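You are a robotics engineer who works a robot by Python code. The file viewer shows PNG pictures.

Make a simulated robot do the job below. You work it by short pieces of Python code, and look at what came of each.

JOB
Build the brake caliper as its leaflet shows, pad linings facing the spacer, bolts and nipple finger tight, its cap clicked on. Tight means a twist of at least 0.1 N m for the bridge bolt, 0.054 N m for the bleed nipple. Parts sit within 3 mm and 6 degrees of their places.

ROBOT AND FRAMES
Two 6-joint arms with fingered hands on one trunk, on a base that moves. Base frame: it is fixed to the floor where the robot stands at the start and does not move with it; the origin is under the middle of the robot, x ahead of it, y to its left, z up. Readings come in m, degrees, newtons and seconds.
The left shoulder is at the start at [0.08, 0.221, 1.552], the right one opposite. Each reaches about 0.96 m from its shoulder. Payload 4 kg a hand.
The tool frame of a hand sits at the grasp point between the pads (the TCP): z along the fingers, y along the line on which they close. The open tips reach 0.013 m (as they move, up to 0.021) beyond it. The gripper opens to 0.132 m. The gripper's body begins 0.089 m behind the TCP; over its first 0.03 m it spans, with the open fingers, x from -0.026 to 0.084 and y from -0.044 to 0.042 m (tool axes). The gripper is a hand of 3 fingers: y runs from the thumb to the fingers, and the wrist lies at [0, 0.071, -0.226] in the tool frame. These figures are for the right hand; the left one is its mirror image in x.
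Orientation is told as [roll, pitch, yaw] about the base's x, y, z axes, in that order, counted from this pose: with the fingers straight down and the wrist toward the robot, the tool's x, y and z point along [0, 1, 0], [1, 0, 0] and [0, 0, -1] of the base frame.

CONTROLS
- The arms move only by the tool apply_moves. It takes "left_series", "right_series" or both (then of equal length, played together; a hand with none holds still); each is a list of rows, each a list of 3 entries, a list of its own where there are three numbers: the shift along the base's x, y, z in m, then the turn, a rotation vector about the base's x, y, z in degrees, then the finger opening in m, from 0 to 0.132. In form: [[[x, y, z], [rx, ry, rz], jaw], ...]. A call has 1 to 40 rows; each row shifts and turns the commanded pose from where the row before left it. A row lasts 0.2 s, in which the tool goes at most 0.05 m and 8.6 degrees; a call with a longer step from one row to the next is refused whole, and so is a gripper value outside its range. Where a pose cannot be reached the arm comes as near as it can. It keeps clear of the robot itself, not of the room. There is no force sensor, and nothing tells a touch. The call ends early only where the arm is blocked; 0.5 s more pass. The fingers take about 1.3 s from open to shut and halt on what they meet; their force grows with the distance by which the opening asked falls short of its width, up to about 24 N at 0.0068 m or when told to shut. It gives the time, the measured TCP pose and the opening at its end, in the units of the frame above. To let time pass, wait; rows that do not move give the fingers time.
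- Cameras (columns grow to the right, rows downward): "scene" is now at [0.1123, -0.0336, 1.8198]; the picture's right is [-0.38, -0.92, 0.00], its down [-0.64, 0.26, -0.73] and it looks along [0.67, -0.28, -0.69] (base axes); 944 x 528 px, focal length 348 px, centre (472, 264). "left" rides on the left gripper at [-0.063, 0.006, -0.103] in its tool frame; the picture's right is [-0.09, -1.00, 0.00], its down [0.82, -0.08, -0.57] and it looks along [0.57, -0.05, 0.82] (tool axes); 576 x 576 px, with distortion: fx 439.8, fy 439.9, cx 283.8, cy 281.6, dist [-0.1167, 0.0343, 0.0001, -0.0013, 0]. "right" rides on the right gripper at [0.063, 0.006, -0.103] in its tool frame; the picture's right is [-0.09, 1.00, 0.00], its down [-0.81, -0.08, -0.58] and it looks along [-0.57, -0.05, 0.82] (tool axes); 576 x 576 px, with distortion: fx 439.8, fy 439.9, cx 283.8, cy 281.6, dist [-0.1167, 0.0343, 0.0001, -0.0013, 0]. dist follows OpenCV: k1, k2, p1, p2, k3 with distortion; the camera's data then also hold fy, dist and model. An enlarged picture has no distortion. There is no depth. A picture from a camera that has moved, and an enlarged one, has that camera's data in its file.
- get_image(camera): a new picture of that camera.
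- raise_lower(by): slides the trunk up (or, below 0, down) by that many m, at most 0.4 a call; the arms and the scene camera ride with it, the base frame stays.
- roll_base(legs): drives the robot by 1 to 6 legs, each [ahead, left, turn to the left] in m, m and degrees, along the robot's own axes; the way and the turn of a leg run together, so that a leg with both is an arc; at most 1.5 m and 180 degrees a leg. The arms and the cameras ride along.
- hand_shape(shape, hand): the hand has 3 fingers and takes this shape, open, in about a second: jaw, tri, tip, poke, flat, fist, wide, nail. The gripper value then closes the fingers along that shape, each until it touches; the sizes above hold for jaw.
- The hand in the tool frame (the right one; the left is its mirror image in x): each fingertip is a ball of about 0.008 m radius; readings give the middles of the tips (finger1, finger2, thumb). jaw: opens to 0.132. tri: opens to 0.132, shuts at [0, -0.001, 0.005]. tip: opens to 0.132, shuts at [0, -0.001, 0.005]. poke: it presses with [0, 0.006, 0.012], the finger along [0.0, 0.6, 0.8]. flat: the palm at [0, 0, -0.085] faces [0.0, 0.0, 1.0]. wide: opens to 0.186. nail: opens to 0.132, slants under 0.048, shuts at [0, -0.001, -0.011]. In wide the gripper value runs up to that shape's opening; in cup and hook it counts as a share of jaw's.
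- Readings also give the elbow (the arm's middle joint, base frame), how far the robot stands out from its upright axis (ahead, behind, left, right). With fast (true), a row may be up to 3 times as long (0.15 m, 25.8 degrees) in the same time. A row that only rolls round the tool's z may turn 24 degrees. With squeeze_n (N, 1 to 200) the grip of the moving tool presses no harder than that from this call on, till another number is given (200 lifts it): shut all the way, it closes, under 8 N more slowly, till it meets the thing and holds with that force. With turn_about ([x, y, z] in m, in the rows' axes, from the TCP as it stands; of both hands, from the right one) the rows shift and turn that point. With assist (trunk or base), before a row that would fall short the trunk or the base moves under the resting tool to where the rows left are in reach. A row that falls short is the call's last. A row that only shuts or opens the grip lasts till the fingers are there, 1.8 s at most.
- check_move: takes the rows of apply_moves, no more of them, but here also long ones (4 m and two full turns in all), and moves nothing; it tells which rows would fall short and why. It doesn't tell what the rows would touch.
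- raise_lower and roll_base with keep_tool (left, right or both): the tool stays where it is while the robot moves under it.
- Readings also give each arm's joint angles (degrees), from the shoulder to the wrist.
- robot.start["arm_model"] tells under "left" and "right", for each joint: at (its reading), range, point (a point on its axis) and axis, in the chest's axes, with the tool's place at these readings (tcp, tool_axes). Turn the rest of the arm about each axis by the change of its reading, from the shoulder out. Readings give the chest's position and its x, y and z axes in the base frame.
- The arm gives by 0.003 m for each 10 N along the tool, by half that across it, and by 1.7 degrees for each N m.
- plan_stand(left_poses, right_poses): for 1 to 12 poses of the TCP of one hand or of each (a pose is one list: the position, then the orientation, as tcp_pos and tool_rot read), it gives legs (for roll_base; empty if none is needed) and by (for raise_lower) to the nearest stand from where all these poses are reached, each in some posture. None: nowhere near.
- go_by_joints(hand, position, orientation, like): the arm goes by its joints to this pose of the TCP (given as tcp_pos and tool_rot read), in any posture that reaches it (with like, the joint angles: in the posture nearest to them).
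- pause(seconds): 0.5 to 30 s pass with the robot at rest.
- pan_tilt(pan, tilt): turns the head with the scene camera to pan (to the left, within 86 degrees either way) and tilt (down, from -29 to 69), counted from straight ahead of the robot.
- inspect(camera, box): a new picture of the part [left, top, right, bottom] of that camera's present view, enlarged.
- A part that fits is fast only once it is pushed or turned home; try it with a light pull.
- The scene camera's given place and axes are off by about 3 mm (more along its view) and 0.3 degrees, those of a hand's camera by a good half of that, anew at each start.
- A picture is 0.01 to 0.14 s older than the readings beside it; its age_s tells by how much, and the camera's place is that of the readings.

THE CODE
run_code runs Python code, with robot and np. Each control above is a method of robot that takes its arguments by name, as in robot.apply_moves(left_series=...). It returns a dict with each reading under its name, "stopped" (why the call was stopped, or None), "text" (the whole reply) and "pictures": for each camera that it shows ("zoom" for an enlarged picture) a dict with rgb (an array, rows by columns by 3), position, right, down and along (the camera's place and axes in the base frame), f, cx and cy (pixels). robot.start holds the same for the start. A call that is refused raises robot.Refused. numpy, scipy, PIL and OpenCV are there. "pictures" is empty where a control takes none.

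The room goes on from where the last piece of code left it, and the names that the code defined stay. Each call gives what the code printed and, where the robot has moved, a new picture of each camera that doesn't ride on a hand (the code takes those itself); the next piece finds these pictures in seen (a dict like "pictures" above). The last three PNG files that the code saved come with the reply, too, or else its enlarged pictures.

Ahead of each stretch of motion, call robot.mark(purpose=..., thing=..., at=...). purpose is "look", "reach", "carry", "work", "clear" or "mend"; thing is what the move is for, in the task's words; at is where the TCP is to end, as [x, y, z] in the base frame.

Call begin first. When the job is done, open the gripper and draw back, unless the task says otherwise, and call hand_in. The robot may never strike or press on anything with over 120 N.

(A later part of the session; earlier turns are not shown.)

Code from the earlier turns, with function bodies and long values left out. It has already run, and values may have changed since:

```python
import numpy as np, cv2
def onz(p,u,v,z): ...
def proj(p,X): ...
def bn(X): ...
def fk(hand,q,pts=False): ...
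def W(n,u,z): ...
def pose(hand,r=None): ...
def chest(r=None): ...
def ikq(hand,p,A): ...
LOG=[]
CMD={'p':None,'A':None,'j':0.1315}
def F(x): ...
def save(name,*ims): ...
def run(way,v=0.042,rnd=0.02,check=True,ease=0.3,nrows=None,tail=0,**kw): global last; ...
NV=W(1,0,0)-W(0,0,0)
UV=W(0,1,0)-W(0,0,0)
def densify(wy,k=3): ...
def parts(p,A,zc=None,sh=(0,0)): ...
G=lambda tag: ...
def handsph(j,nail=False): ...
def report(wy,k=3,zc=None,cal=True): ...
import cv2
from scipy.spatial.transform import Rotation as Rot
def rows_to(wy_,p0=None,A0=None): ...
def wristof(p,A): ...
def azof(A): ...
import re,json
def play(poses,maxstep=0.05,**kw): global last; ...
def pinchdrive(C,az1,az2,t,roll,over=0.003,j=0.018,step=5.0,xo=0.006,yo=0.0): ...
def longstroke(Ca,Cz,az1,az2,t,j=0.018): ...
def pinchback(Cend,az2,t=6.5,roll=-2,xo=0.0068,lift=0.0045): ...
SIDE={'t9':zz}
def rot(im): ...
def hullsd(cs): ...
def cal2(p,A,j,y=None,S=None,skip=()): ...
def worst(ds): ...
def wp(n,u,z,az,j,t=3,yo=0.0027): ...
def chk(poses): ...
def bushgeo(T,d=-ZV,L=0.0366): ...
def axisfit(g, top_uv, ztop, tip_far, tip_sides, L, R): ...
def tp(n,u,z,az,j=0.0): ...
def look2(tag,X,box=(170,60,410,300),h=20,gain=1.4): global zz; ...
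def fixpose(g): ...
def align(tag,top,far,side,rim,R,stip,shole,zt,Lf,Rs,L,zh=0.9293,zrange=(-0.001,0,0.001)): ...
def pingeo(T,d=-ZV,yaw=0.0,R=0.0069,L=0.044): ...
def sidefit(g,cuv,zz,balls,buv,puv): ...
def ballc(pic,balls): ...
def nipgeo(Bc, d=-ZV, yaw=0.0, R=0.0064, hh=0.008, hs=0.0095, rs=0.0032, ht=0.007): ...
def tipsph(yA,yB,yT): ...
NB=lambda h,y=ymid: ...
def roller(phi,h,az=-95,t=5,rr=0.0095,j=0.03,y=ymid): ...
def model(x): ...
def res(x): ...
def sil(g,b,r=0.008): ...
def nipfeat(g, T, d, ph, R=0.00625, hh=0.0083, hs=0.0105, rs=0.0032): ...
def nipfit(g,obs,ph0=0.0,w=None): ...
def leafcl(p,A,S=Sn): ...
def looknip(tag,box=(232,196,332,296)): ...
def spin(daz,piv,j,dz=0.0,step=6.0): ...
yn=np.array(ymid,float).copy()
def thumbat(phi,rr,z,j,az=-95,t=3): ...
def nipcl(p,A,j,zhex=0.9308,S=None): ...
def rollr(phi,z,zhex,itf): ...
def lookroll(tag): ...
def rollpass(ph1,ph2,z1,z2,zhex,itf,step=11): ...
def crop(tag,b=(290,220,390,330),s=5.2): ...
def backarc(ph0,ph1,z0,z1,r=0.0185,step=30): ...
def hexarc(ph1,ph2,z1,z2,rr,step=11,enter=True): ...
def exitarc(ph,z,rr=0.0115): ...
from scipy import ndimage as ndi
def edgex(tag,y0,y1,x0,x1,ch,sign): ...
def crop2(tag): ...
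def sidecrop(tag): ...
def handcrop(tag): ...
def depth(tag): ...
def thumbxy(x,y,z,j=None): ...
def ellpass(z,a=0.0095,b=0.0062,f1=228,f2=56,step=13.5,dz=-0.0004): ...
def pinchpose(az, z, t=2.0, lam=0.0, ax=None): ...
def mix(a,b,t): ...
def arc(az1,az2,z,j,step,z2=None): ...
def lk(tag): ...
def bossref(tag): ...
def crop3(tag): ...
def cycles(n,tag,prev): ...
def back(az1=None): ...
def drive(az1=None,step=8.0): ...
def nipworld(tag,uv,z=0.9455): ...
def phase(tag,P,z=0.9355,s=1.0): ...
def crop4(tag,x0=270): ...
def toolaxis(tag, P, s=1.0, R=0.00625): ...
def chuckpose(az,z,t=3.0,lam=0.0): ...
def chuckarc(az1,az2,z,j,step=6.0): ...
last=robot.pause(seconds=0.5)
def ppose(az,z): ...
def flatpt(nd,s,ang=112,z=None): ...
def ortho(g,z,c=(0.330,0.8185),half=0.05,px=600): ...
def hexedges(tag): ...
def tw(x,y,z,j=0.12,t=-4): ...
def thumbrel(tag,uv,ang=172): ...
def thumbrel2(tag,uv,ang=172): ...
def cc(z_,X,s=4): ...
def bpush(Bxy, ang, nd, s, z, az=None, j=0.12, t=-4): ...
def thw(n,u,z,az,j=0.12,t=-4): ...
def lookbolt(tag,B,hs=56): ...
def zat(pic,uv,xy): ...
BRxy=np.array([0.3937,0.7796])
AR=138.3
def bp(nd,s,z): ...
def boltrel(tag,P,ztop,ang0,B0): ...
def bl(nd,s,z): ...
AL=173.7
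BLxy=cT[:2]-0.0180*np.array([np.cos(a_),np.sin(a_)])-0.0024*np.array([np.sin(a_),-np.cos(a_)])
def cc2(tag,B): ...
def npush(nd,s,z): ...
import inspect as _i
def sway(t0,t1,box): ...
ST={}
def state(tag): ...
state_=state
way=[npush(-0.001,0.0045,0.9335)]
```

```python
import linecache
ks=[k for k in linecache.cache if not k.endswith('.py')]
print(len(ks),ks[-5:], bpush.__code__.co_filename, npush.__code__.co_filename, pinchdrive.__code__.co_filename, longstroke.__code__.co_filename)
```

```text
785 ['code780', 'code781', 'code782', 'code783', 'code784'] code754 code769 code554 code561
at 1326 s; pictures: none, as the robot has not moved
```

```python
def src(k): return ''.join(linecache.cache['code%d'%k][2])
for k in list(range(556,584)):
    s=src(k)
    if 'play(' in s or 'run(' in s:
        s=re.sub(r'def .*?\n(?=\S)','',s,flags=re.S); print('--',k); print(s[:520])
```

```text
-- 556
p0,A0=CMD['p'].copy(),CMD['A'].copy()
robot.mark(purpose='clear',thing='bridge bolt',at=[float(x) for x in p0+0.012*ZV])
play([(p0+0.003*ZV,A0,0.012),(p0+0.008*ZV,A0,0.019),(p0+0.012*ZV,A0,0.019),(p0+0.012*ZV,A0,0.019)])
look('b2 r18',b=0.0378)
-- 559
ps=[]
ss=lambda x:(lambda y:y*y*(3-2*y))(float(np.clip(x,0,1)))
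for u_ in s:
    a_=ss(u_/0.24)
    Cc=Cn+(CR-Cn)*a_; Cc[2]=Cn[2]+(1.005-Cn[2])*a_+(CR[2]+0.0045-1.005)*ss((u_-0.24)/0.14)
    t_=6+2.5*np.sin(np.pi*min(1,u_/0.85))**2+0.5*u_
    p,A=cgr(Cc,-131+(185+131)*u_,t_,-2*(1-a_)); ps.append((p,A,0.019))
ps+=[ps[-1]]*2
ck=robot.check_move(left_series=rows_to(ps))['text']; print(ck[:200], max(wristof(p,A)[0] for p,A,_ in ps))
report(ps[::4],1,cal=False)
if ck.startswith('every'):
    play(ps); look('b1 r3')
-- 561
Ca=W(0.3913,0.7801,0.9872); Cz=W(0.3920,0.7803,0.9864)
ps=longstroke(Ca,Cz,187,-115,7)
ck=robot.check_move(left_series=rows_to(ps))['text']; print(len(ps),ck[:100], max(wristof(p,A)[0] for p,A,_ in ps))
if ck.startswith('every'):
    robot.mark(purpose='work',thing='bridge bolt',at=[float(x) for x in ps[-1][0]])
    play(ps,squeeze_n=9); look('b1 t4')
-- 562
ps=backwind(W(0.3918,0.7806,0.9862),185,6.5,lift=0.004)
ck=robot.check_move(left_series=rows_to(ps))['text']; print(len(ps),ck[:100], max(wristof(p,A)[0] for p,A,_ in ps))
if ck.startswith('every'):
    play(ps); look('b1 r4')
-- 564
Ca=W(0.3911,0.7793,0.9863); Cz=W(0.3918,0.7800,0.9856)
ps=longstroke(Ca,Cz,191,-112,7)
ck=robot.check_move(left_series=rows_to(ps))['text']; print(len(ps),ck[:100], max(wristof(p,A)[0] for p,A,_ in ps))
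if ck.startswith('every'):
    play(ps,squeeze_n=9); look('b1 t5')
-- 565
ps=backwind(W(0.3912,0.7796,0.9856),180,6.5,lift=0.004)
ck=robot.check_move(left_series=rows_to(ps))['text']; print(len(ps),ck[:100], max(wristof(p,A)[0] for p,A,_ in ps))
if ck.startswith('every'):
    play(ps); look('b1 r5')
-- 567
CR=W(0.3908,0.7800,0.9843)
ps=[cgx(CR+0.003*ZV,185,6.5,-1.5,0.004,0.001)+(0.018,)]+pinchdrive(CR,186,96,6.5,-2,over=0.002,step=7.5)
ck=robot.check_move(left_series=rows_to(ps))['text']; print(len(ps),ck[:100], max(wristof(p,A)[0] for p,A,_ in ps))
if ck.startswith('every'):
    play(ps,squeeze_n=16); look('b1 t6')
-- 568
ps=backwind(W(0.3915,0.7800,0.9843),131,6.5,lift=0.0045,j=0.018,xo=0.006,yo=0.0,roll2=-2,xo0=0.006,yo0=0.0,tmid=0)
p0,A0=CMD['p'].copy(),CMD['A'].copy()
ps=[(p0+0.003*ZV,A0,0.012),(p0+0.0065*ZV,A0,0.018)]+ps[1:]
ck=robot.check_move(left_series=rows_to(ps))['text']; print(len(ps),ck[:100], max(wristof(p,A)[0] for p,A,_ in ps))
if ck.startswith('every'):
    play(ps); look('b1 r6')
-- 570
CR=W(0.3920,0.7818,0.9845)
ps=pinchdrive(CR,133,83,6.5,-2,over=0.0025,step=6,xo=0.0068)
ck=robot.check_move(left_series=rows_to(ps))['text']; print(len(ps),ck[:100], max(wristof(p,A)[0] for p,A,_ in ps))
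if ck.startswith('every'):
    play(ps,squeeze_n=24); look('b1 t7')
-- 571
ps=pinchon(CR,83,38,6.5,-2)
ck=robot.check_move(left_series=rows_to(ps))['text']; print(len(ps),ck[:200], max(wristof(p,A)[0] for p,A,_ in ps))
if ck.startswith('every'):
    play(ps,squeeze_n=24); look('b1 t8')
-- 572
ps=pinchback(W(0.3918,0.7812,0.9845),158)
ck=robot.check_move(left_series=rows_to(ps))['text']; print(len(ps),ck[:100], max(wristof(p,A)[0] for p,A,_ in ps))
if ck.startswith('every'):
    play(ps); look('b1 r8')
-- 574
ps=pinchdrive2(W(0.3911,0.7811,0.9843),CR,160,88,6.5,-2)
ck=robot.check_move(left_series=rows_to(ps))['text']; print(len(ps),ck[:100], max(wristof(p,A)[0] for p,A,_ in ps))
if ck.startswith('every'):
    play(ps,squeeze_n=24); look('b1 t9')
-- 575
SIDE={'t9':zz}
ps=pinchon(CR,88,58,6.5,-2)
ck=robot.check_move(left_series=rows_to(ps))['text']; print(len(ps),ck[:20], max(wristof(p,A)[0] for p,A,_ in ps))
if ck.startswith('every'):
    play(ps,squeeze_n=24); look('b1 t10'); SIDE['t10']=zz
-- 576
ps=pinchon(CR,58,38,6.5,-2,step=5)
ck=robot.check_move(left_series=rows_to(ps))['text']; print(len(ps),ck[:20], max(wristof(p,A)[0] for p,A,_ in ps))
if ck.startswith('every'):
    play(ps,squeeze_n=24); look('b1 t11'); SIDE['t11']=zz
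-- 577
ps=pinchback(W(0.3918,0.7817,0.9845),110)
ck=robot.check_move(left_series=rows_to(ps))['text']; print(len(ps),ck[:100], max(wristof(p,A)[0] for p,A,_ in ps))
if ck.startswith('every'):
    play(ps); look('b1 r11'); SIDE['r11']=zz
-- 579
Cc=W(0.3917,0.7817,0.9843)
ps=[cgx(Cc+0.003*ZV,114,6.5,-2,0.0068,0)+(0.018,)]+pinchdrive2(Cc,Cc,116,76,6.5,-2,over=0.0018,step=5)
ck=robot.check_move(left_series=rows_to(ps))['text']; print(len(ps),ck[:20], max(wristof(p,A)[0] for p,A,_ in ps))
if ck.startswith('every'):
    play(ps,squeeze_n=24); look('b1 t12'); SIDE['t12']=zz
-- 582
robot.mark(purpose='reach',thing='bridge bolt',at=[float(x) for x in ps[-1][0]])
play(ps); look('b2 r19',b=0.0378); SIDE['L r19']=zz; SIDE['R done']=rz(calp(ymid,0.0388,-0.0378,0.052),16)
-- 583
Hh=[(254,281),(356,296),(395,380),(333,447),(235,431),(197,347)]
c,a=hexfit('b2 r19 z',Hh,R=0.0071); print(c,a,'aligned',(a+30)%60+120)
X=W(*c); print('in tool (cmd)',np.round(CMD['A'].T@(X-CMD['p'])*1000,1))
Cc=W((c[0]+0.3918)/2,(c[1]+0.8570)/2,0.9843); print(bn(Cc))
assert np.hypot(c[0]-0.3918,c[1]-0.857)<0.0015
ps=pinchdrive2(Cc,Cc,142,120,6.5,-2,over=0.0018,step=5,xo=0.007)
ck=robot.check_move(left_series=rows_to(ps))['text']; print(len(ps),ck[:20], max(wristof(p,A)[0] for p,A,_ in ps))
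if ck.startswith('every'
at 1326 s; pictures: none, as the robot has not moved
```

```python
for t in ['h4','h5','m0','m2','m3','m4','n0','n2','n3','n4','o0','p0','p1','p2','q3','w0','w3','w4','np1','np2','np3']:
    e=G(t); T=np.array(e['tips'])*1000
    try: he=hexedges(t)
    except Exception as ex: he=None
    print(t,'az',round(azof(e['cmdA'])),'y',np.round(T[:,1],1),'dist',round(np.linalg.norm((T[1]-T[2])[:2]),1),he)
def sc_(t): return cv2.resize(np.clip(SIDE[t]['rgb'][150:390,160:400]*1.3,0,255).astype(np.uint8),(400,400),interpolation=cv2.INTER_CUBIC)
def hc_(t): return cv2.resize(np.clip(G(t+' z')['rgb']*1.3,0,255).astype(np.uint8),(400,400),interpolation=cv2.INTER_AREA)
ts=['m2','m3','n2','n3']
from PIL import Image
Image.fromarray(np.vstack([np.hstack([hc_(t) for t in ts]),np.hstack([sc_(t) for t in ts])])).save('a.png')
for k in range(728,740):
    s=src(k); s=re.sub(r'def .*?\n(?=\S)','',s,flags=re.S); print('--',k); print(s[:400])
```

```text
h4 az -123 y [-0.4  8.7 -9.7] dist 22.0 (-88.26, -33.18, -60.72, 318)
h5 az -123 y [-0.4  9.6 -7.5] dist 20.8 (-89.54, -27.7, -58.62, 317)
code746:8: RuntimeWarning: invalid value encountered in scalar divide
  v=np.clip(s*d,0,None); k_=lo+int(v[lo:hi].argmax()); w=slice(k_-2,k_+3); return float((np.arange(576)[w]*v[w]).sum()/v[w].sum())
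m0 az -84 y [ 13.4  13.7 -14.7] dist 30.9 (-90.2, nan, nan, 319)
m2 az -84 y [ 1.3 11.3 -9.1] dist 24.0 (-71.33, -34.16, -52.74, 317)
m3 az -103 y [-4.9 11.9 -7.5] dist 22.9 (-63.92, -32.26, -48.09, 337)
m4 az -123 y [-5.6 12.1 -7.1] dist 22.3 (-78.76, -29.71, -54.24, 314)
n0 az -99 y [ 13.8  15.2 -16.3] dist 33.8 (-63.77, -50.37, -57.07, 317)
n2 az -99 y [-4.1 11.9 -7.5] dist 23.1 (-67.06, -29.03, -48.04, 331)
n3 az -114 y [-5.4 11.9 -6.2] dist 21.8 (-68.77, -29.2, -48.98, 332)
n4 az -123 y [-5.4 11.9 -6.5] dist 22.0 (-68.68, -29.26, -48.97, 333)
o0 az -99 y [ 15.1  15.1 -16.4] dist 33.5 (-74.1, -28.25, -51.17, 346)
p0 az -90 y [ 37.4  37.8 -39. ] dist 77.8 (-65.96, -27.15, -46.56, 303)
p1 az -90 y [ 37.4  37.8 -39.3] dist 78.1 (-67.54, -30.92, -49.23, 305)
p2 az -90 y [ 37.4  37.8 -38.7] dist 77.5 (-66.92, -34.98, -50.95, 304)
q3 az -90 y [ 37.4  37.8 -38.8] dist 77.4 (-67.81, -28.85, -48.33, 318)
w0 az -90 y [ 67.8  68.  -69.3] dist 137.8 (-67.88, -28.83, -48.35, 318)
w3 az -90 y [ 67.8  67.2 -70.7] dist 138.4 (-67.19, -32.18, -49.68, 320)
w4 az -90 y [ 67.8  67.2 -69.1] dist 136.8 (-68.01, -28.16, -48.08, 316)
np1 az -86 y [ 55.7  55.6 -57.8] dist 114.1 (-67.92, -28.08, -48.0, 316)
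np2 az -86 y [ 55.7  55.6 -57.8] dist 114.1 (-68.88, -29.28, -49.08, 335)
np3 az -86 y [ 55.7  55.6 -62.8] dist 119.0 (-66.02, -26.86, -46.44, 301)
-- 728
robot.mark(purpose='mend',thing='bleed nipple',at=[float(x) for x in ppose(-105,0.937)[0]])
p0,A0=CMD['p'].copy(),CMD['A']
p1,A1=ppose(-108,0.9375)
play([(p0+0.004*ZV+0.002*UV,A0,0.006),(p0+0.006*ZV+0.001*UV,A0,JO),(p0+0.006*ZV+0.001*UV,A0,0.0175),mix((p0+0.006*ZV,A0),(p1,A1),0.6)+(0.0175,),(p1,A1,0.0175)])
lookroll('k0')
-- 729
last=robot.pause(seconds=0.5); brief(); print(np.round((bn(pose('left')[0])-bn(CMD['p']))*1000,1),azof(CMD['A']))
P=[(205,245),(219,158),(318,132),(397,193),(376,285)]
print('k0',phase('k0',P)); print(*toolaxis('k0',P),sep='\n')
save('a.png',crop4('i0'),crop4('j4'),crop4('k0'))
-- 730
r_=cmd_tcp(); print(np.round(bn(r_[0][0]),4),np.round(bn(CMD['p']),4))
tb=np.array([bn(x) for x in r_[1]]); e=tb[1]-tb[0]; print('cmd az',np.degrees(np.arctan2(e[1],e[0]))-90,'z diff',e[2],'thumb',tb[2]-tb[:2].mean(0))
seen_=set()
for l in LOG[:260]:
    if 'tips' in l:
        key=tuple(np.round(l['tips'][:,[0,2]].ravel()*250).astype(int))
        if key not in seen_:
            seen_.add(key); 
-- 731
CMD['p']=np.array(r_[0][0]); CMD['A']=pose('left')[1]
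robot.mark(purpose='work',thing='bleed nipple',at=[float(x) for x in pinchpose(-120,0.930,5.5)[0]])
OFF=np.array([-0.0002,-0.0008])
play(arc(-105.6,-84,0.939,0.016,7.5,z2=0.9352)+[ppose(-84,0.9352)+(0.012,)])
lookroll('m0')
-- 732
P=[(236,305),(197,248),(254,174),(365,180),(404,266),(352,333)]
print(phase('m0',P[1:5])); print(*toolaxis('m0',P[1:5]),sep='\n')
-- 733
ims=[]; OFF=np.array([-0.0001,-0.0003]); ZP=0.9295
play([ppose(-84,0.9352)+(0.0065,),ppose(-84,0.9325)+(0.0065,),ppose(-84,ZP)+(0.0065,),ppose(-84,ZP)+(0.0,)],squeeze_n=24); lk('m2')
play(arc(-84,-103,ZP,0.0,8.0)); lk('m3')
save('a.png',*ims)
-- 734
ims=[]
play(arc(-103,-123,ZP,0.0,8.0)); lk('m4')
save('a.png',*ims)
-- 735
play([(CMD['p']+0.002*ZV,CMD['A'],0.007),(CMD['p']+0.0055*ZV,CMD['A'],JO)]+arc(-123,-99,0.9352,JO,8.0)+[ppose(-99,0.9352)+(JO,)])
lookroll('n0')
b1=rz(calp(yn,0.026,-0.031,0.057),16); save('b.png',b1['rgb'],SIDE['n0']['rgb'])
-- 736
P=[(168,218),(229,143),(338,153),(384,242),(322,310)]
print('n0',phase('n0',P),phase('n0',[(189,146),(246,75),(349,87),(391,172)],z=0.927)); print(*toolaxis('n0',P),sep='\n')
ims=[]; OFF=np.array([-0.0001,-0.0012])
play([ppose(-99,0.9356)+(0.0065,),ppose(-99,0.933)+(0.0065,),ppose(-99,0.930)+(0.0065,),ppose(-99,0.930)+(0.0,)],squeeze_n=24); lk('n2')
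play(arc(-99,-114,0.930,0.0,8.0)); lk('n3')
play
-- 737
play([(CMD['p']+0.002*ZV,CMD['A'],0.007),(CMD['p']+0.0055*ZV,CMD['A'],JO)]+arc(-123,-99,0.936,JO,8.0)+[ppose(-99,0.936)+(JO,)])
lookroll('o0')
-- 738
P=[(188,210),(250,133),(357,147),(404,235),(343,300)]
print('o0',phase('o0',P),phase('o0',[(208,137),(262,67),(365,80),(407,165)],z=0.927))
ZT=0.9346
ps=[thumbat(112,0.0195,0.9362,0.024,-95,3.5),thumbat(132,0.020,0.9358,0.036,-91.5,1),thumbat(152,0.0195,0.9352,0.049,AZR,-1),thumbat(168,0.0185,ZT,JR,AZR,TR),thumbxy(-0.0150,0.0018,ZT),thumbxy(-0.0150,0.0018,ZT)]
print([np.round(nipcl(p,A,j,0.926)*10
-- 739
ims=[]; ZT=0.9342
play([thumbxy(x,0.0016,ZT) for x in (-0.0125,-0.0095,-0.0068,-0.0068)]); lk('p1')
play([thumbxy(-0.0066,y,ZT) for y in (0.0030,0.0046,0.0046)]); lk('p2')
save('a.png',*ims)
at 1326 s; pictures: a.png
```

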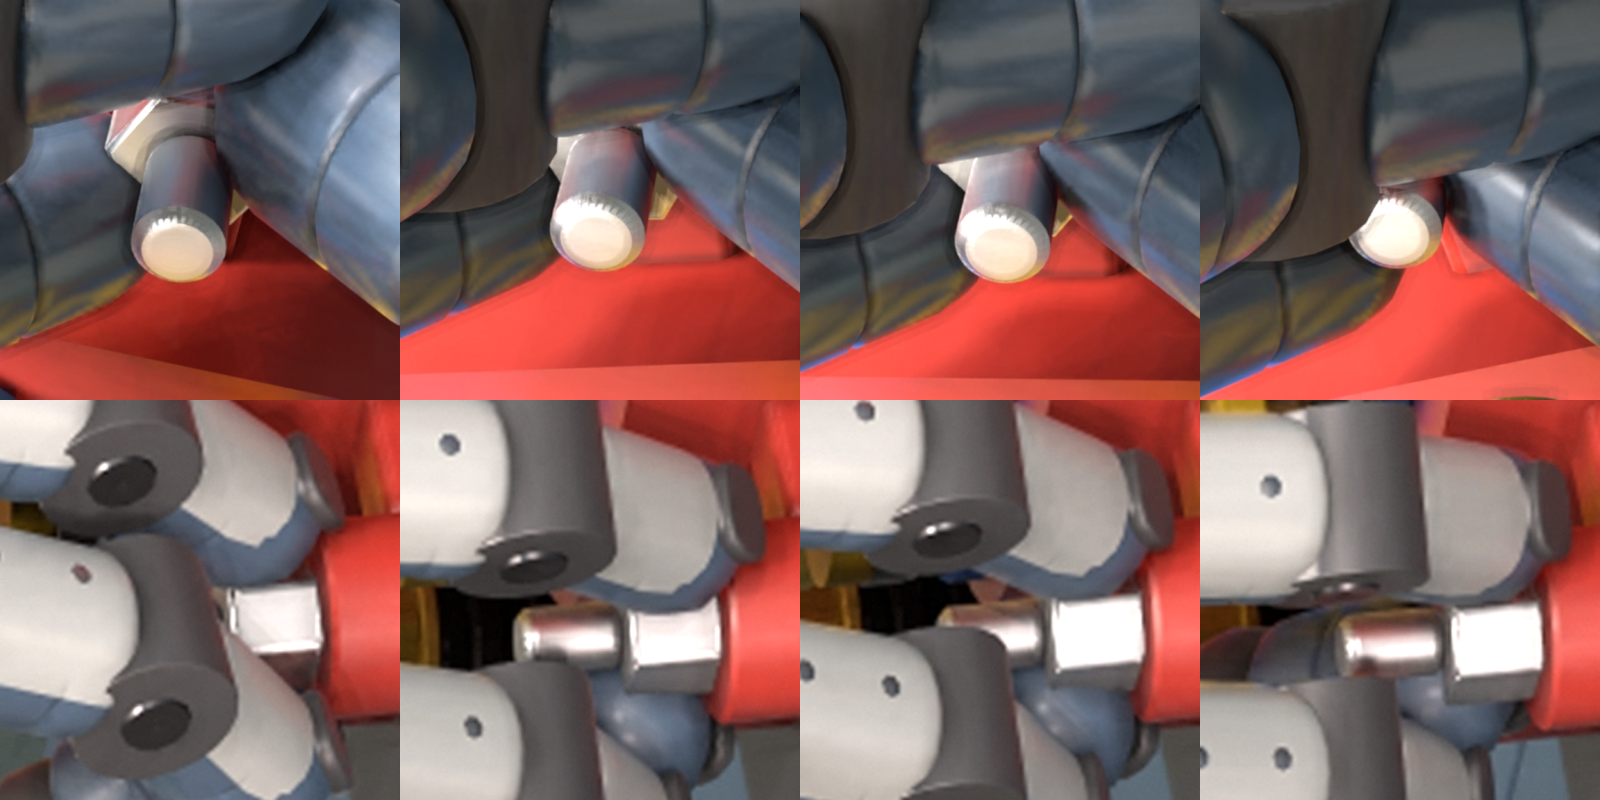

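```python
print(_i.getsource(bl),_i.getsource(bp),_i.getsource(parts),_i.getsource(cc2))
print(BLxy,BRxy,AL,AR)
print(boltrel('L0',[(294,227),(207,311),(230,384),(337,383)],0.9871,169,BLxy))
print(boltrel('L1',[(276,215),(187,299),(209,377),(318,379)],0.9871,173,BLxy))
print(boltrel('L2',[(248,224),(164,305),(183,383),(289,391),(373,318),(357,236)],0.9871,173,BLxy))
print(boltrel('R1',[(303,218),(203,294),(213,374),(314,386)],0.9871,138.3,BRxy))
print(boltrel('R2',[(198,277),(203,358),(307,372)],0.9871,138.3,BRxy))
print(boltrel('R3',[(207,293),(214,376),(319,391)],0.9871,138.3,BRxy))
print(boltrel('R4',[(305,196),(204,282),(213,372),(325,385)],0.9871,138.3,BRxy))
for B,ang,az in [(BLxy,168.5,-101.5),(BLxy,168.5,-105.5),(BRxy,138.3,-131.7),(BRxy,138.3,-135.7),(BRxy,198.3,-71.7),(BRxy,198.3,-75.7)]:
    for nd,s in [(0.018,0),(0.012,0),(-0.010,0.0),(-0.010,0.016)]:
        p_,A_,j_=bpush(B,ang,nd,s,0.9845,az=az); o=parts(p_,A_)
        print(ang,az,nd,s,o and {k:round(float(v),3) for k,v in o.items() if k in('q6','D','fore','wr','hand')},'leaf',int(leafcl(p_,A_,handsph(j_))[0]*1000),'wrist n',round(wristof(p_,A_)[0],3),worst([cal2(p_,A_,j_,yn)]))
```

```text
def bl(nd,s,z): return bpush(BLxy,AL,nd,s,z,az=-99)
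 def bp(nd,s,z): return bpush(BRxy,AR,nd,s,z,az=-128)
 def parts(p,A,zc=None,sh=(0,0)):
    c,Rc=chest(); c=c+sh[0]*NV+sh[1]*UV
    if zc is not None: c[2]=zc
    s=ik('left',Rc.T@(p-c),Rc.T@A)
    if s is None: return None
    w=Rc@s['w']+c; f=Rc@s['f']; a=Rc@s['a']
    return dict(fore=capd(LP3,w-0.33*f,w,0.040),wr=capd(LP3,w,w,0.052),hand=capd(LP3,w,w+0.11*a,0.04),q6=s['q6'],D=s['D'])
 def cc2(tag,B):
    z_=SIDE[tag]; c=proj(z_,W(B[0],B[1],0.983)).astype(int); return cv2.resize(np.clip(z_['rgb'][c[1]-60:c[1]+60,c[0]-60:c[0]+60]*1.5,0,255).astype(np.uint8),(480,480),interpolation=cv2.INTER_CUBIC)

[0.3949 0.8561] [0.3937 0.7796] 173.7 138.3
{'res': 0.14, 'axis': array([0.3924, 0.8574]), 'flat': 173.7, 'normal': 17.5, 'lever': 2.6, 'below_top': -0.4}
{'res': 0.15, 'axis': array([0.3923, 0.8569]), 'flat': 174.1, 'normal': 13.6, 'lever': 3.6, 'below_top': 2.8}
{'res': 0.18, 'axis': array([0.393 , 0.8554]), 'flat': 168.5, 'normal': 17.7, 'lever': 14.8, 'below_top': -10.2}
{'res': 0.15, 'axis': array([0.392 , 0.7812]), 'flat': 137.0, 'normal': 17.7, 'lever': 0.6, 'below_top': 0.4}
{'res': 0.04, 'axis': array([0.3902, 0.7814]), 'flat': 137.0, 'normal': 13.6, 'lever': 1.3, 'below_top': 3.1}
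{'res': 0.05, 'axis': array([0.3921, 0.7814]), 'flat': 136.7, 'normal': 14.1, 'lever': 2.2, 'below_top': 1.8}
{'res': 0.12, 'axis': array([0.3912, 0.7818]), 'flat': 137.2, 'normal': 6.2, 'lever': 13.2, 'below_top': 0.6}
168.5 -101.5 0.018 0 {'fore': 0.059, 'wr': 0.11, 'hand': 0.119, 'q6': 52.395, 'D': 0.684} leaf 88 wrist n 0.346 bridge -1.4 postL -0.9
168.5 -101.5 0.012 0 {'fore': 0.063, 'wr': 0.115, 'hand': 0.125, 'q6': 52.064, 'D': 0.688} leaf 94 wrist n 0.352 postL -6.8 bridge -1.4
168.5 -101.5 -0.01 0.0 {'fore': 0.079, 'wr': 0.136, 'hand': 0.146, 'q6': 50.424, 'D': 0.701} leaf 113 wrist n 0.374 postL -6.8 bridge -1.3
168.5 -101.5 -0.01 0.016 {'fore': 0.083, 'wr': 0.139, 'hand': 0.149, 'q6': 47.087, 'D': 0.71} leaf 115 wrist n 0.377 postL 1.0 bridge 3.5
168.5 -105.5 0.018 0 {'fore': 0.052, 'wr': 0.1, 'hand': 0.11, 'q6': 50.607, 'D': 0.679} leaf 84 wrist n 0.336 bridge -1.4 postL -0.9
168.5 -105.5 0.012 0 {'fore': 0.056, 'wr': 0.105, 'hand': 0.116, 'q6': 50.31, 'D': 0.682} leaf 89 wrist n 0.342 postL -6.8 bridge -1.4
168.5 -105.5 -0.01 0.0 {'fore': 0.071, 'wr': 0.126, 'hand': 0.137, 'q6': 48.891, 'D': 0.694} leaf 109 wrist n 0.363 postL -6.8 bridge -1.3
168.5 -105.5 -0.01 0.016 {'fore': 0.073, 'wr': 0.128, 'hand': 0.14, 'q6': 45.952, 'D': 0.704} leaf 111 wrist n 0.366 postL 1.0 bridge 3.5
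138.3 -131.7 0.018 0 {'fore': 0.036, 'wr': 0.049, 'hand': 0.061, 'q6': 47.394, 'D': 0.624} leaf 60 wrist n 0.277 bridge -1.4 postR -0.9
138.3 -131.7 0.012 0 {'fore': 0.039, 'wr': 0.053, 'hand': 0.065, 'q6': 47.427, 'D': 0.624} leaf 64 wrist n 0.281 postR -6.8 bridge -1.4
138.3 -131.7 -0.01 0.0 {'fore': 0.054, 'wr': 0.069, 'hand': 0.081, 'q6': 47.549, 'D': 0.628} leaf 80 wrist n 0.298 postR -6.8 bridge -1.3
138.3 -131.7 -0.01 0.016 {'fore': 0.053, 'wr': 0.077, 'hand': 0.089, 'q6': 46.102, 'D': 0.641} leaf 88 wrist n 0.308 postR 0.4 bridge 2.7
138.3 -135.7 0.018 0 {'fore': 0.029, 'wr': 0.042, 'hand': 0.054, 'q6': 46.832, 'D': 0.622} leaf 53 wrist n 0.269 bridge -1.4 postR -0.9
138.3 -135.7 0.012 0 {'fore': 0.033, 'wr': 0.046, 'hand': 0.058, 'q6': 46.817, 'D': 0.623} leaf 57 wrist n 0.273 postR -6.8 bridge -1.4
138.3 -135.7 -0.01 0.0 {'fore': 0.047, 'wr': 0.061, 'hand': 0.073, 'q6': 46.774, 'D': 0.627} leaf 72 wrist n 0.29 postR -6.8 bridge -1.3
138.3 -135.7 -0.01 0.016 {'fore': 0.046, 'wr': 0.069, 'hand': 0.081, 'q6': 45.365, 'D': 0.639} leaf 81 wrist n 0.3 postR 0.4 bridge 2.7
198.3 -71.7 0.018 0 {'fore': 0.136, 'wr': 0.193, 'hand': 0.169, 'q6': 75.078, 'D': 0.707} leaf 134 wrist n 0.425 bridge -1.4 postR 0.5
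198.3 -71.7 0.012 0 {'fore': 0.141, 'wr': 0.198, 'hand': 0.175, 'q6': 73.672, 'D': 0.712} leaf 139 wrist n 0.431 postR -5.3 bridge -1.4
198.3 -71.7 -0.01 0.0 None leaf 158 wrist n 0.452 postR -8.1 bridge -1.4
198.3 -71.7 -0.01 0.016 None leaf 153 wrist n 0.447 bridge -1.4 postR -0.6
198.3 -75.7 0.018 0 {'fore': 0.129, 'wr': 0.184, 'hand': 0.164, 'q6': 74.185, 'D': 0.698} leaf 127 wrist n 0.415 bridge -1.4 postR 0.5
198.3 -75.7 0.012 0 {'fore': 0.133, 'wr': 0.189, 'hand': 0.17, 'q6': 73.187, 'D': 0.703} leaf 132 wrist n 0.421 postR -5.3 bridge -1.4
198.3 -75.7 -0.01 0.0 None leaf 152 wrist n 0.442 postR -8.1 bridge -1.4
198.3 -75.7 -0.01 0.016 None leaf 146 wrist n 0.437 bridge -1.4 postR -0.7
at 1326 s; pictures: none, as the robot has not moved
```

```python
AL=168.5
def bL(nd,s,z=0.9850,yaw=0.0): return bpush(BLxy,AL,nd,s,z,az=AL-270-yaw)
way=[thw(0.3095,0.8365,0.9355,-86,0.097,-1),thw(0.303,0.840,0.955,-88,0.100,-1.5),thw(0.312,0.848,0.995,-93,0.110,-3),thw(0.352,0.859,1.003,-99),bL(0.019,0.0,0.995),bL(0.0172,0.0,0.9852)]
ds=densify(way,3)
report(way,3,cal=False); print([int(leafcl(p,A,handsph(j))[0]*1000) for p,A,j in ds]); print([worst([cal2(p,A,j,yn)]) for p,A,j in ds])
```

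```text
q6 [59, 58, 58, 59, 59, 60, 61, 62, 62, 61, 59, 58, 56, 55, 54, 53, 53, 52]
D [686, 687, 688, 682, 676, 670, 662, 654, 646, 650, 655, 660, 666, 672, 678, 680, 682, 684]
fore [32, 30, 28, 27, 27, 27, 33, 38, 44, 48, 52, 56, 58, 60, 62, 61, 60, 59]
[54, 53, 53, 52, 52, 51, 46, 40, 36, 44, 52, 60, 68, 75, 83, 85, 87, 89]
['boss -0.8 web 2.3', 'boss 0.8 web 5.0', 'boss 4.1 web 8.6', 'boss 10.1 tab 13.0', 'tab 15.0 boss 16.5', 'tab 17.4 boss 23.1', 'tab 20.1 bridge 23.0', 'bridge 20.7 stack 25.0', 'bridge 22.7 stack 31.1', 'bridge 15.7 rib 22.7', 'bridge 14.5 rib 16.7', 'bridge 17.1 rib 17.2', 'bridge 14.4 rib 15.8', 'postL 10.9 bridge 11.8', 'postL 2.8 bridge 9.1', 'postL 0.5 bridge 5.8', 'postL -1.0 bridge 2.6', 'postL -1.6 bridge -0.7']
at 1326 s; pictures: none, as the robot has not moved
```

```python
way[-1]=bL(0.0176,0.0,0.9855)
robot.mark(purpose='reach',thing='bridge bolt',at=F(way[-1][0]))
run(way,v=0.03,tail=2)
state_('LL0'); lookbolt('LL0',BLxy)
```

```text
t 1327.9 stopped None | tcp [0.3658 0.7925 0.9833] rot [0.0, 3.9, -141.9] open 0.1193 tips [[-0.0125, 0.0677, 0.0046], [0.0115, 0.0684, 0.0048], [0.0, -0.0696, 0.0036]] q [96.6, 34.4, 0.0, 47.4, -36.0, -52.3, -122.9] chest z 1.5785 {}
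   err mm (n,u,z) [1.9 0.4 0.6] rows 9
LL0 d [1.9 0.4 0.6] r [-0.1   0.02  0.1 ] chest [0.3383, 0.0861, 1.5785] [0.3381, 0.0846, -100.6]
at 1328 s; pictures: scene, a.png
```

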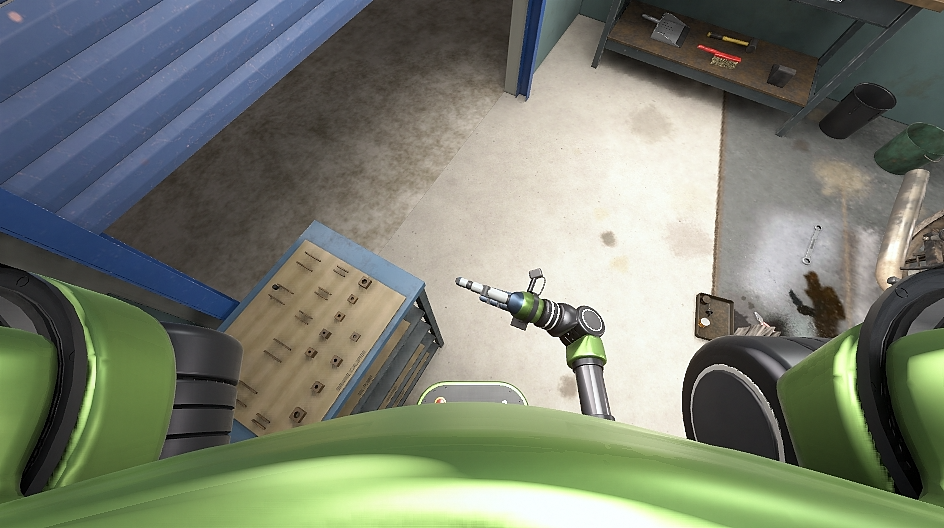

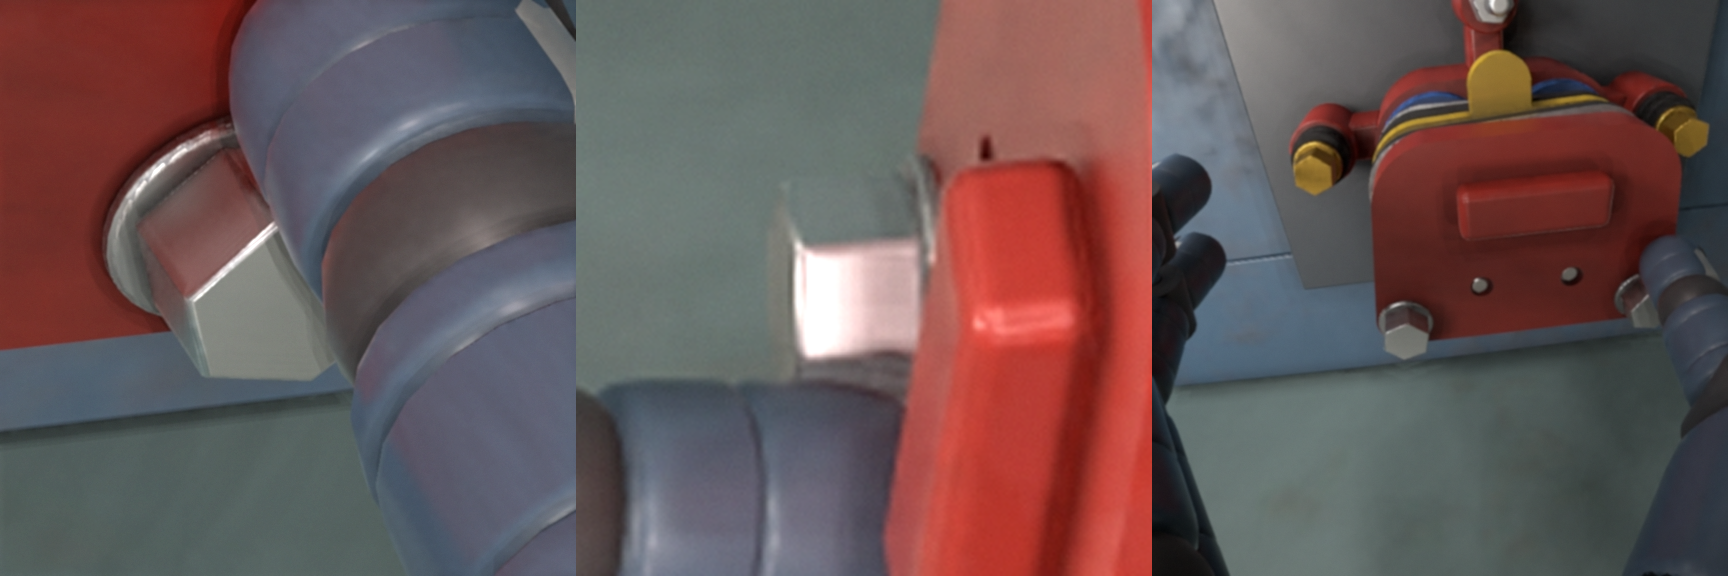

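```python
print(boltrel('LL0',[(276,222),(190,300),(207,376),(311,379)],0.9871,169,BLxy))
```

```text
{'res': 0.12, 'axis': array([0.3925, 0.8569]), 'flat': 169.3, 'normal': 17.1, 'lever': 0.6, 'below_top': 1.1}
at 1328 s; pictures: none, as the robot has not moved
```

```python
AL=169.3; ZB=0.9847
def bL(nd,s,z=ZB,yaw=0.0): return bpush(BLxy,AL,nd,s,z,az=AL-270-yaw)
ps=[bL(0.0150,-0.0004,0.9850,0.6),bL(0.0115,-0.0008,ZB,0.7),bL(0.0075,-0.0008,ZB,1.2),bL(0.0035,-0.0008,ZB,1.8),bL(0.001,-0.0008,ZB,2.2),bL(0.001,-0.0008,ZB,2.2)]
robot.mark(purpose='work',thing='bridge bolt',at=F(bL(0.010,0.004)[0]))
play(ps); state_('LL1'); lookbolt('LL1',BLxy); print(sway('LL0','LL1',(380,100,520,470)))
```

```text
t 1329.4 stopped None | tcp [0.3692 0.7923 0.981 ] rot [-0.5, 4.2, -141.2] open 0.1211 tips [[-0.0125, 0.0677, 0.0046], [0.0115, 0.0684, 0.0048], [-0.001, -0.0694, 0.0047]] q [95.7, 36.5, 0.0, 43.2, -38.3, -51.7, -119.8] chest z 1.5795 {}
   err mm [-9.2  4.  -0.9]
LL1 d [-9.2  4.  -0.9] r [0.3  0.45 2.24] chest [0.3366, 0.0877, 1.5795] [0.3379, 0.0847, -100.6]
(array([  3.5, -14.6]), 0.88)
at 1329 s; pictures: scene, a.png
```

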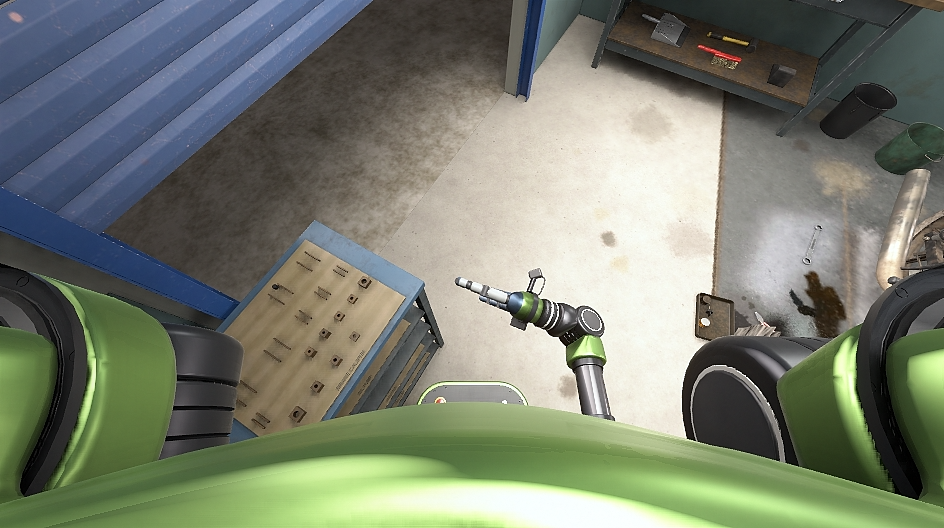

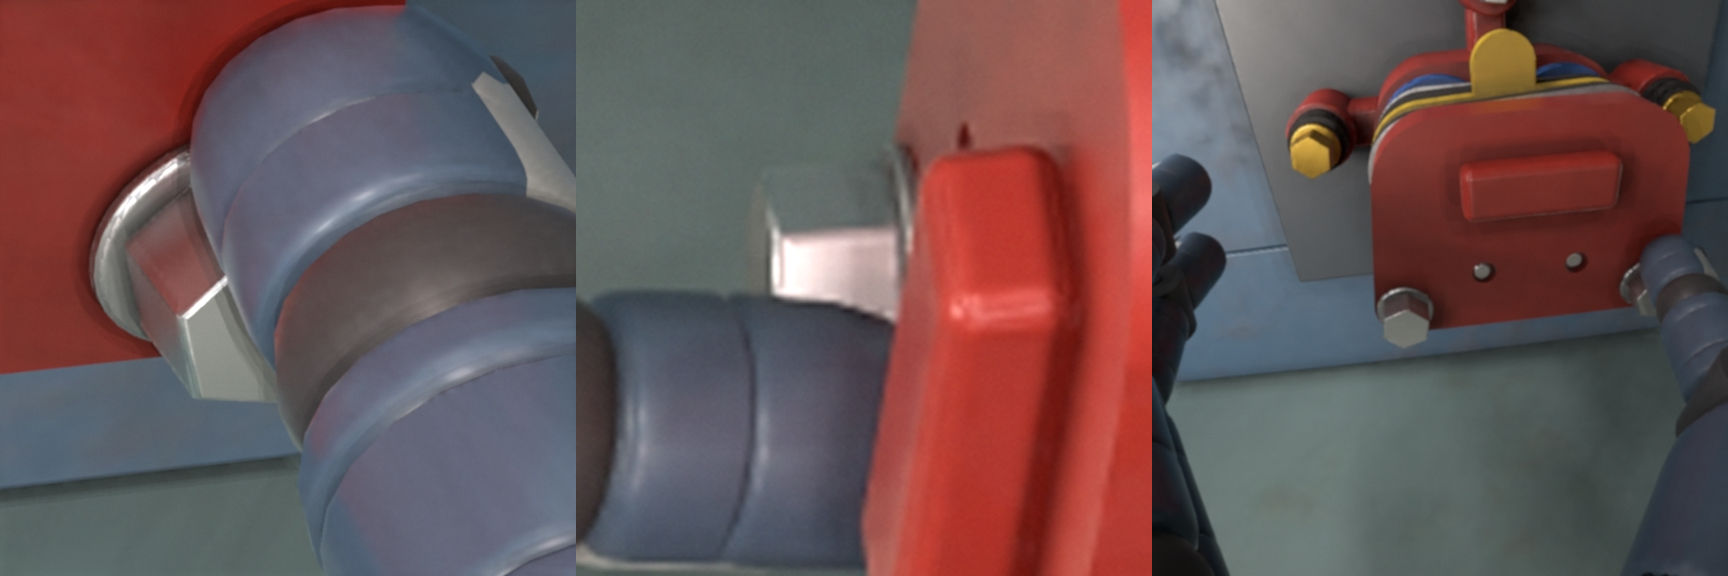

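```python
print(boltrel('LL1',[(178,317),(194,396)]+[(264,240)],0.9871,169,BLxy))
def split(a,b,yT):
    Sa,Sb=ST[a],ST[b]; c,Rc=Sa['chest']
    def qc(cmd): return ikq('left',Rc.T@(cmd[0]-c),Rc.T@cmd[1])
    dq=(Sb['q']-Sa['q'])-(qc(Sb['cmd'])-qc(Sa['cmd'])); q=Sb['q']
    def T(q):
        t,B=fk('left',q)[:2]; return c+Rc@t,Rc@B
    p0,A0=T(q); J=np.zeros((6,7))
    for i in (0,1,3,4,5,6):
        qq=q.copy(); qq[i]+=0.01; p1,A1=T(qq); J[:3,i]=(p1-p0)/np.radians(0.01); J[3:,i]=Rot.from_matrix(A1@A0.T).as_rotvec()/np.radians(0.01)
    J=J[:,[0,1,3,4,5,6]]; dq=dq[[0,1,3,4,5,6]]
    f=-A0[:,0]*10; r=A0@np.array([0.008,yT,0.004]); w=np.r_[f,np.cross(r,f)]
    adm=np.r_[1.5e-4*f,0.03*w[3:]]
    print('dq',np.round(dq,2),'\nadm/10N',np.round(np.degrees(np.linalg.solve(J,adm)),2),'\ntau/10N',np.round(J.T@w,2))
    x=J@np.radians(dq); print('arm give mm',np.round(A0.T@x[:3]*1000,1),'deg',np.round(np.degrees(A0.T@x[3:]),2))
    return dq,np.degrees(np.linalg.solve(J,adm)),J.T@w
dq,ad,ta=split('LL0','LL1',-0.069)
for Fv in (10,14,18,25,35,50): print(Fv,'residual dq per Nm',np.round((dq-ad*Fv/10)/(ta*Fv/10),3))
print(ST['LL0']['chest'],ST['LL1']['chest'])
a=cv2.cvtColor(ST['LL0']['scene'],cv2.COLOR_RGB2GRAY).astype(np.float32); b=cv2.cvtColor(ST['LL1']['scene'],cv2.COLOR_RGB2GRAY).astype(np.float32)
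for box in [(0,0,256,200),(350,20,606,220),(620,0,876,200)]:
    x0,y0,x1,y1=box; print(cv2.phaseCorrelate(a[y0:y1,x0:x1],b[y0:y1,x0:x1],cv2.createHanningWindow((x1-x0,y1-y0),cv2.CV_32F)))
```

```text
{'res': 0.02, 'axis': array([0.3939, 0.8564]), 'flat': 169.6, 'normal': 11.9, 'lever': 0.6, 'below_top': 2.5}
dq [ 0.08 -0.11 -0.21 -1.65 -1.07  2.16] 
adm/10N [-0.02  0.05 -0.08 -0.54 -0.69  1.23] 
tau/10N [ 5.78 -4.05 -2.15 -1.29 -2.31 -0.41]
arm give mm [-6.5 -1.   1.9] deg [ 0.35 -0.7  -1.95]
10 residual dq per Nm [ 0.017  0.038  0.062  0.858  0.166 -2.303]
14 residual dq per Nm [ 0.013  0.03   0.034  0.493  0.033 -0.78 ]
18 residual dq per Nm [ 0.011  0.026  0.018  0.29  -0.041  0.066]
25 residual dq per Nm [ 0.008  0.022  0.002  0.091 -0.113  0.895]
35 residual dq per Nm [ 0.007  0.019 -0.009 -0.055 -0.166  1.505]
50 residual dq per Nm [ 0.006  0.017 -0.018 -0.164 -0.206  1.962]
(array([0.3383, 0.0861, 1.5785]), array([[-0.1838,  0.983 ,  0.0015],
       [-0.983 , -0.1838, -0.0004],
       [-0.0001, -0.0016,  1.    ]])) (array([0.3366, 0.0877, 1.5795]), array([[-0.1833,  0.9831, -0.0001],
       [-0.9831, -0.1833,  0.0011],
       [ 0.001 ,  0.0003,  1.    ]]))
((0.10509418178615704, 0.09212286901107802), 0.8736913959681988)
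((0.18653285925674368, 0.1963734836480171), 0.9643376299738884)
((0.37746367740305686, 0.1042611551597048), 0.9801420456171036)
at 1329 s; pictures: none, as the robot has not moved
```

```python
ps=[bL(nd,-0.0010,ZB,yw) for nd,yw in [(-0.002,2.6),(-0.006,3.2),(-0.010,3.8),(-0.0125,4.1),(-0.0125,4.1)]]
print(robot.check_move(left_series=rows_to(ps))['text'][:80])
play(ps); state_('LL2'); lookbolt('LL2',BLxy); print(sway('LL0','LL2',(380,100,520,470)))
```

```text
every row is in reach
left fingertips at the last pose, as now bent (base frame)
t 1331.0 stopped None | tcp [0.3758 0.7903 0.9816] rot [-0.8, 4.4, -141.8] open 0.1196 tips [[-0.0125, 0.0677, 0.0046], [0.0115, 0.0684, 0.0048], [0.0007, -0.0665, 0.0049]] q [95.1, 38.0, 0.0, 40.3, -39.4, -50.8, -118.8] chest z 1.5787 {}
   err mm [-13.6   4.2  -0.3]
LL2 d [-13.6   4.2  -0.3] r [0.57 0.69 3.56] chest [0.3334, 0.0884, 1.5787] [0.338, 0.0846, -100.6]
(array([  7.7, -28.2]), 0.87)
at 1331 s; pictures: scene, a.png
```

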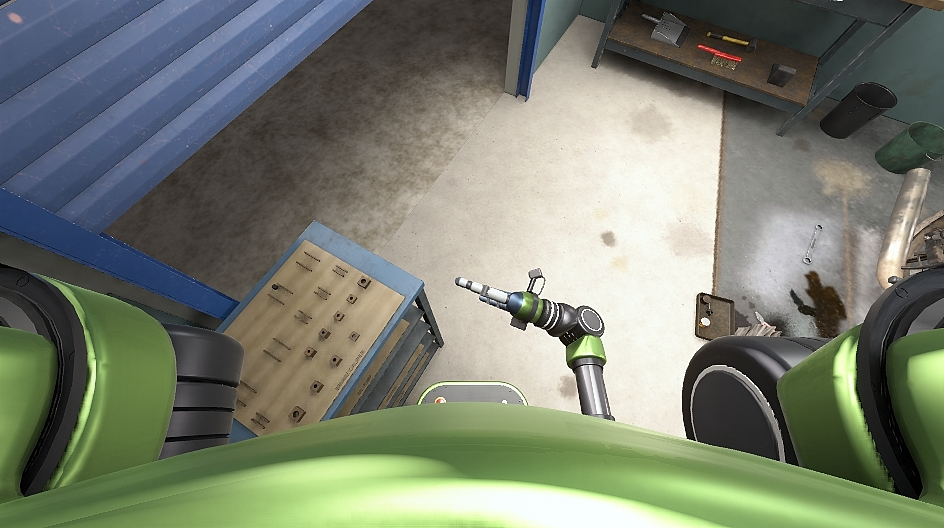

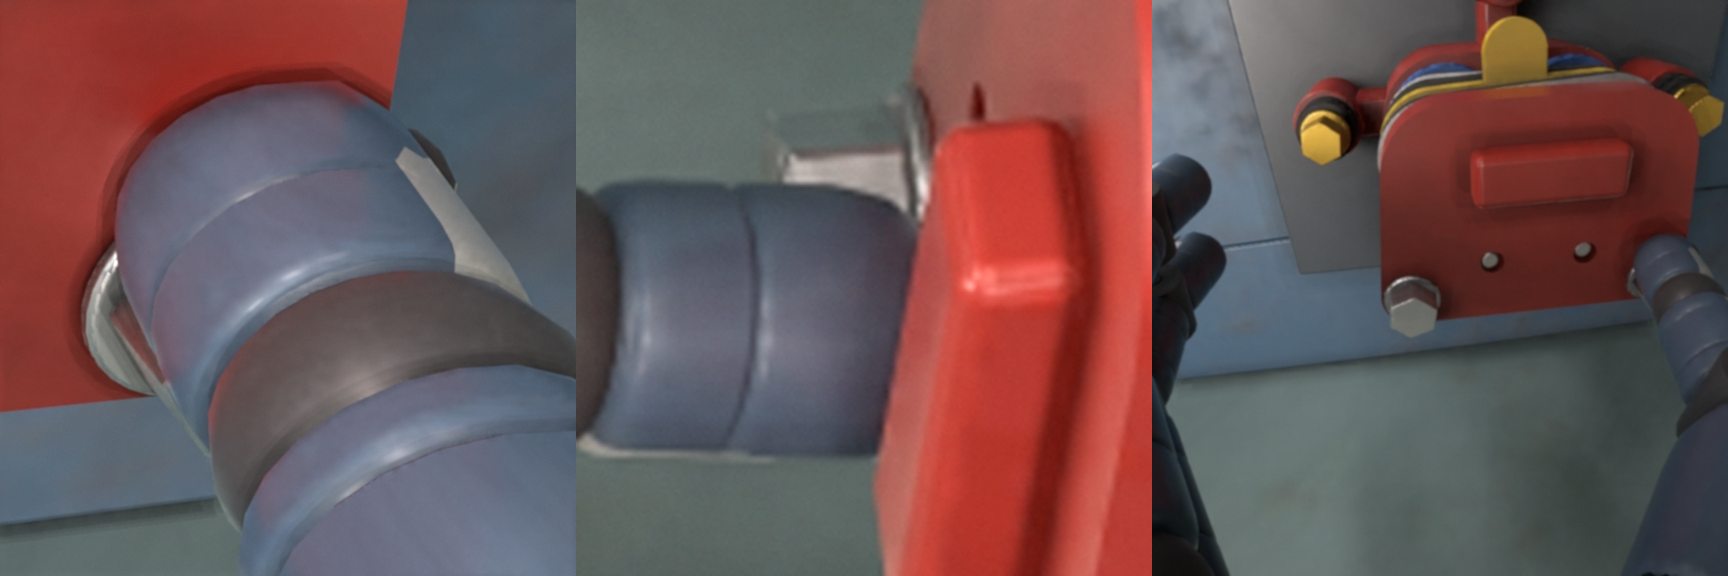

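```python
def holec(tag,uv0):
    g=fixpose(G(tag)); im=g['rgb'].astype(float); x0,y0=int(uv0[0]),int(uv0[1]); w=im[y0-16:y0+17,x0-16:x0+17]
    m=(w[...,1]>0.62*w[...,0])&(w[...,1]>70); l,n_=ndi.label(m); k_=np.bincount(l.ravel())[1:].argmax()+1; cy_,cx_=ndi.center_of_mass(l==k_)
    return bn(onz(g,x0-16+cx_,y0-16+cy_,0.976))[:2]
H={}
for t,uv in [('LL0',[(1481,286),(1570,275)]),('LL1',[(1483,272),(1575,261)]),('LL2',[(1491,261),(1584,250)])]:
    H[t]=np.array([holec(t,(u_-1152,v_)) for u_,v_ in uv]); g=fixpose(G(t)); Tb=bn(g['tcp']+g['A']@(g['tips'][2]*[0,1,1]-[0,0,0.002]))
    ax=np.array([0.3925,0.8569])+H[t][1]-H['LL0'][1]; w=(Tb[:2]-ax)*1000; a=np.radians(169.3)
    print(t,np.round(H[t],4).tolist(),'normal %.1f lever %.1f'%(w@[np.cos(a),np.sin(a)],w@[np.sin(a),-np.cos(a)]))
def cc3(tag,ref='LL0',B=None):
    B=BLxy if B is None else B
    s_,_=sway(ref,tag,(380,100,520,470)); z0=SIDE[ref]; z1=SIDE[tag]; c=proj(z0,W(B[0],B[1],0.983))+s_+[z1['cx']-z0['cx'],z1['cy']-z0['cy']]
    M=np.array([[4.8,0,288-4.8*c[0]],[0,4.8,288-4.8*c[1]]]); return np.clip(cv2.warpAffine(z1['rgb'],M,(576,576),flags=cv2.INTER_CUBIC)*1.5,0,255).astype(np.uint8)
save('a.png',cc3('LL0'),cc3('LL1'),cc3('LL2'))
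```

```text
LL0 [[0.3819, 0.8043], [0.3819, 0.8327]] normal 17.1 lever 0.6
LL1 [[0.3832, 0.8039], [0.3833, 0.8324]] normal 11.9 lever 0.5
LL2 [[0.3845, 0.8047], [0.385, 0.8331]] normal 7.9 lever -4.3
at 1331 s; pictures: a.png
```

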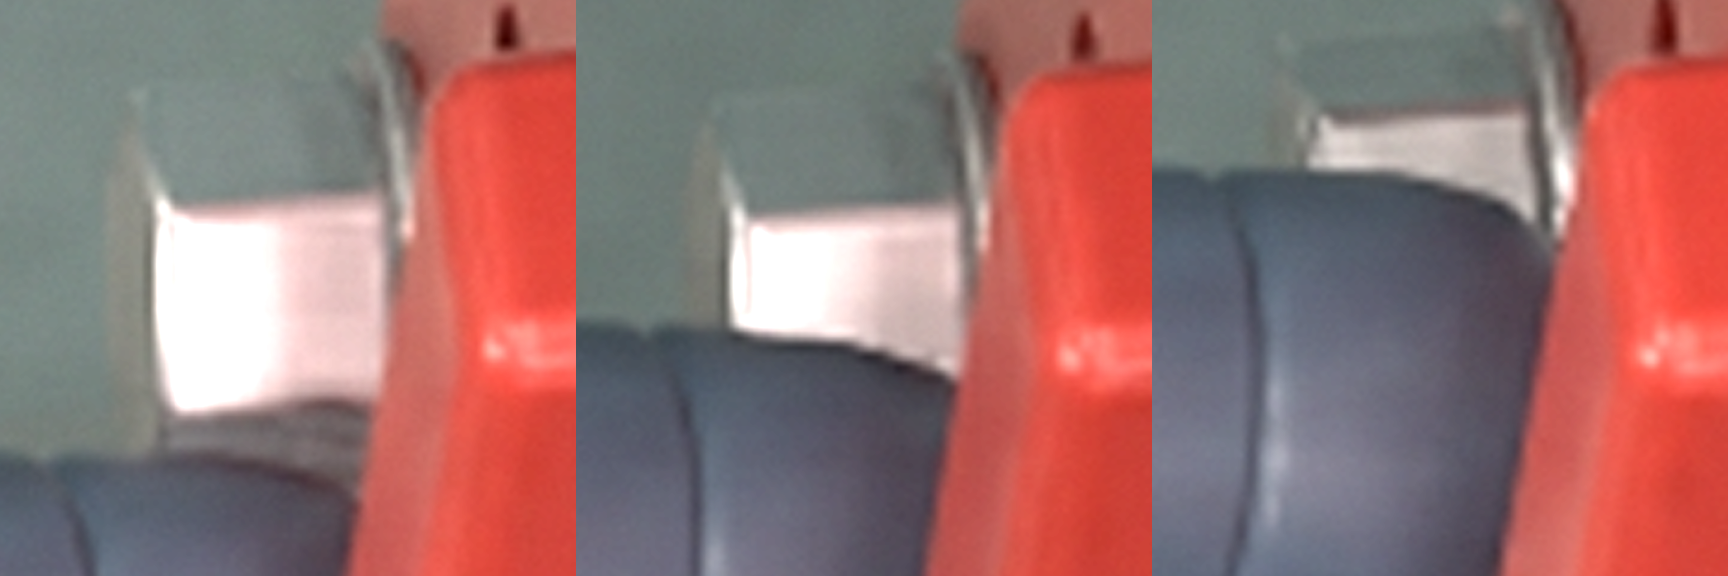

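```python
ps=[bL(nd,s,ZB,yw) for nd,s,yw in [(-0.0105,0.0015,3.4),(-0.0085,0.0035,3.0),(-0.0075,0.005,2.8),(-0.007,0.0055,2.8),(-0.007,0.0055,2.8)]]
robot.mark(purpose='mend',thing='bridge bolt',at=F(bL(0.010,0.004)[0]))
play(ps); state_('LL3'); lookbolt('LL3',BLxy); print(sway('LL0','LL3',(380,100,520,470)))
save('b.png',cc3('LL0'),cc3('LL2'),cc3('LL3'))
```

```text
t 1332.7 stopped None | tcp [0.3788 0.7942 0.9814] rot [-0.5, 4.2, -142.0] open 0.1203 tips [[-0.0125, 0.0677, 0.0046], [0.0115, 0.0684, 0.0048], [0.0002, -0.0713, 0.0032]] q [95.5, 39.2, 0.0, 38.3, -39.3, -49.6, -118.5] chest z 1.5789 {}
   err mm [-7.9  1.  -0.5]
LL3 d [-7.9  1.  -0.5] r [0.3  0.44 2.04] chest [0.3353, 0.0863, 1.5789] [0.338, 0.0846, -100.6]
(array([ -1.4, -28.1]), 0.859)
at 1333 s; pictures: scene, a.png, b.png
```

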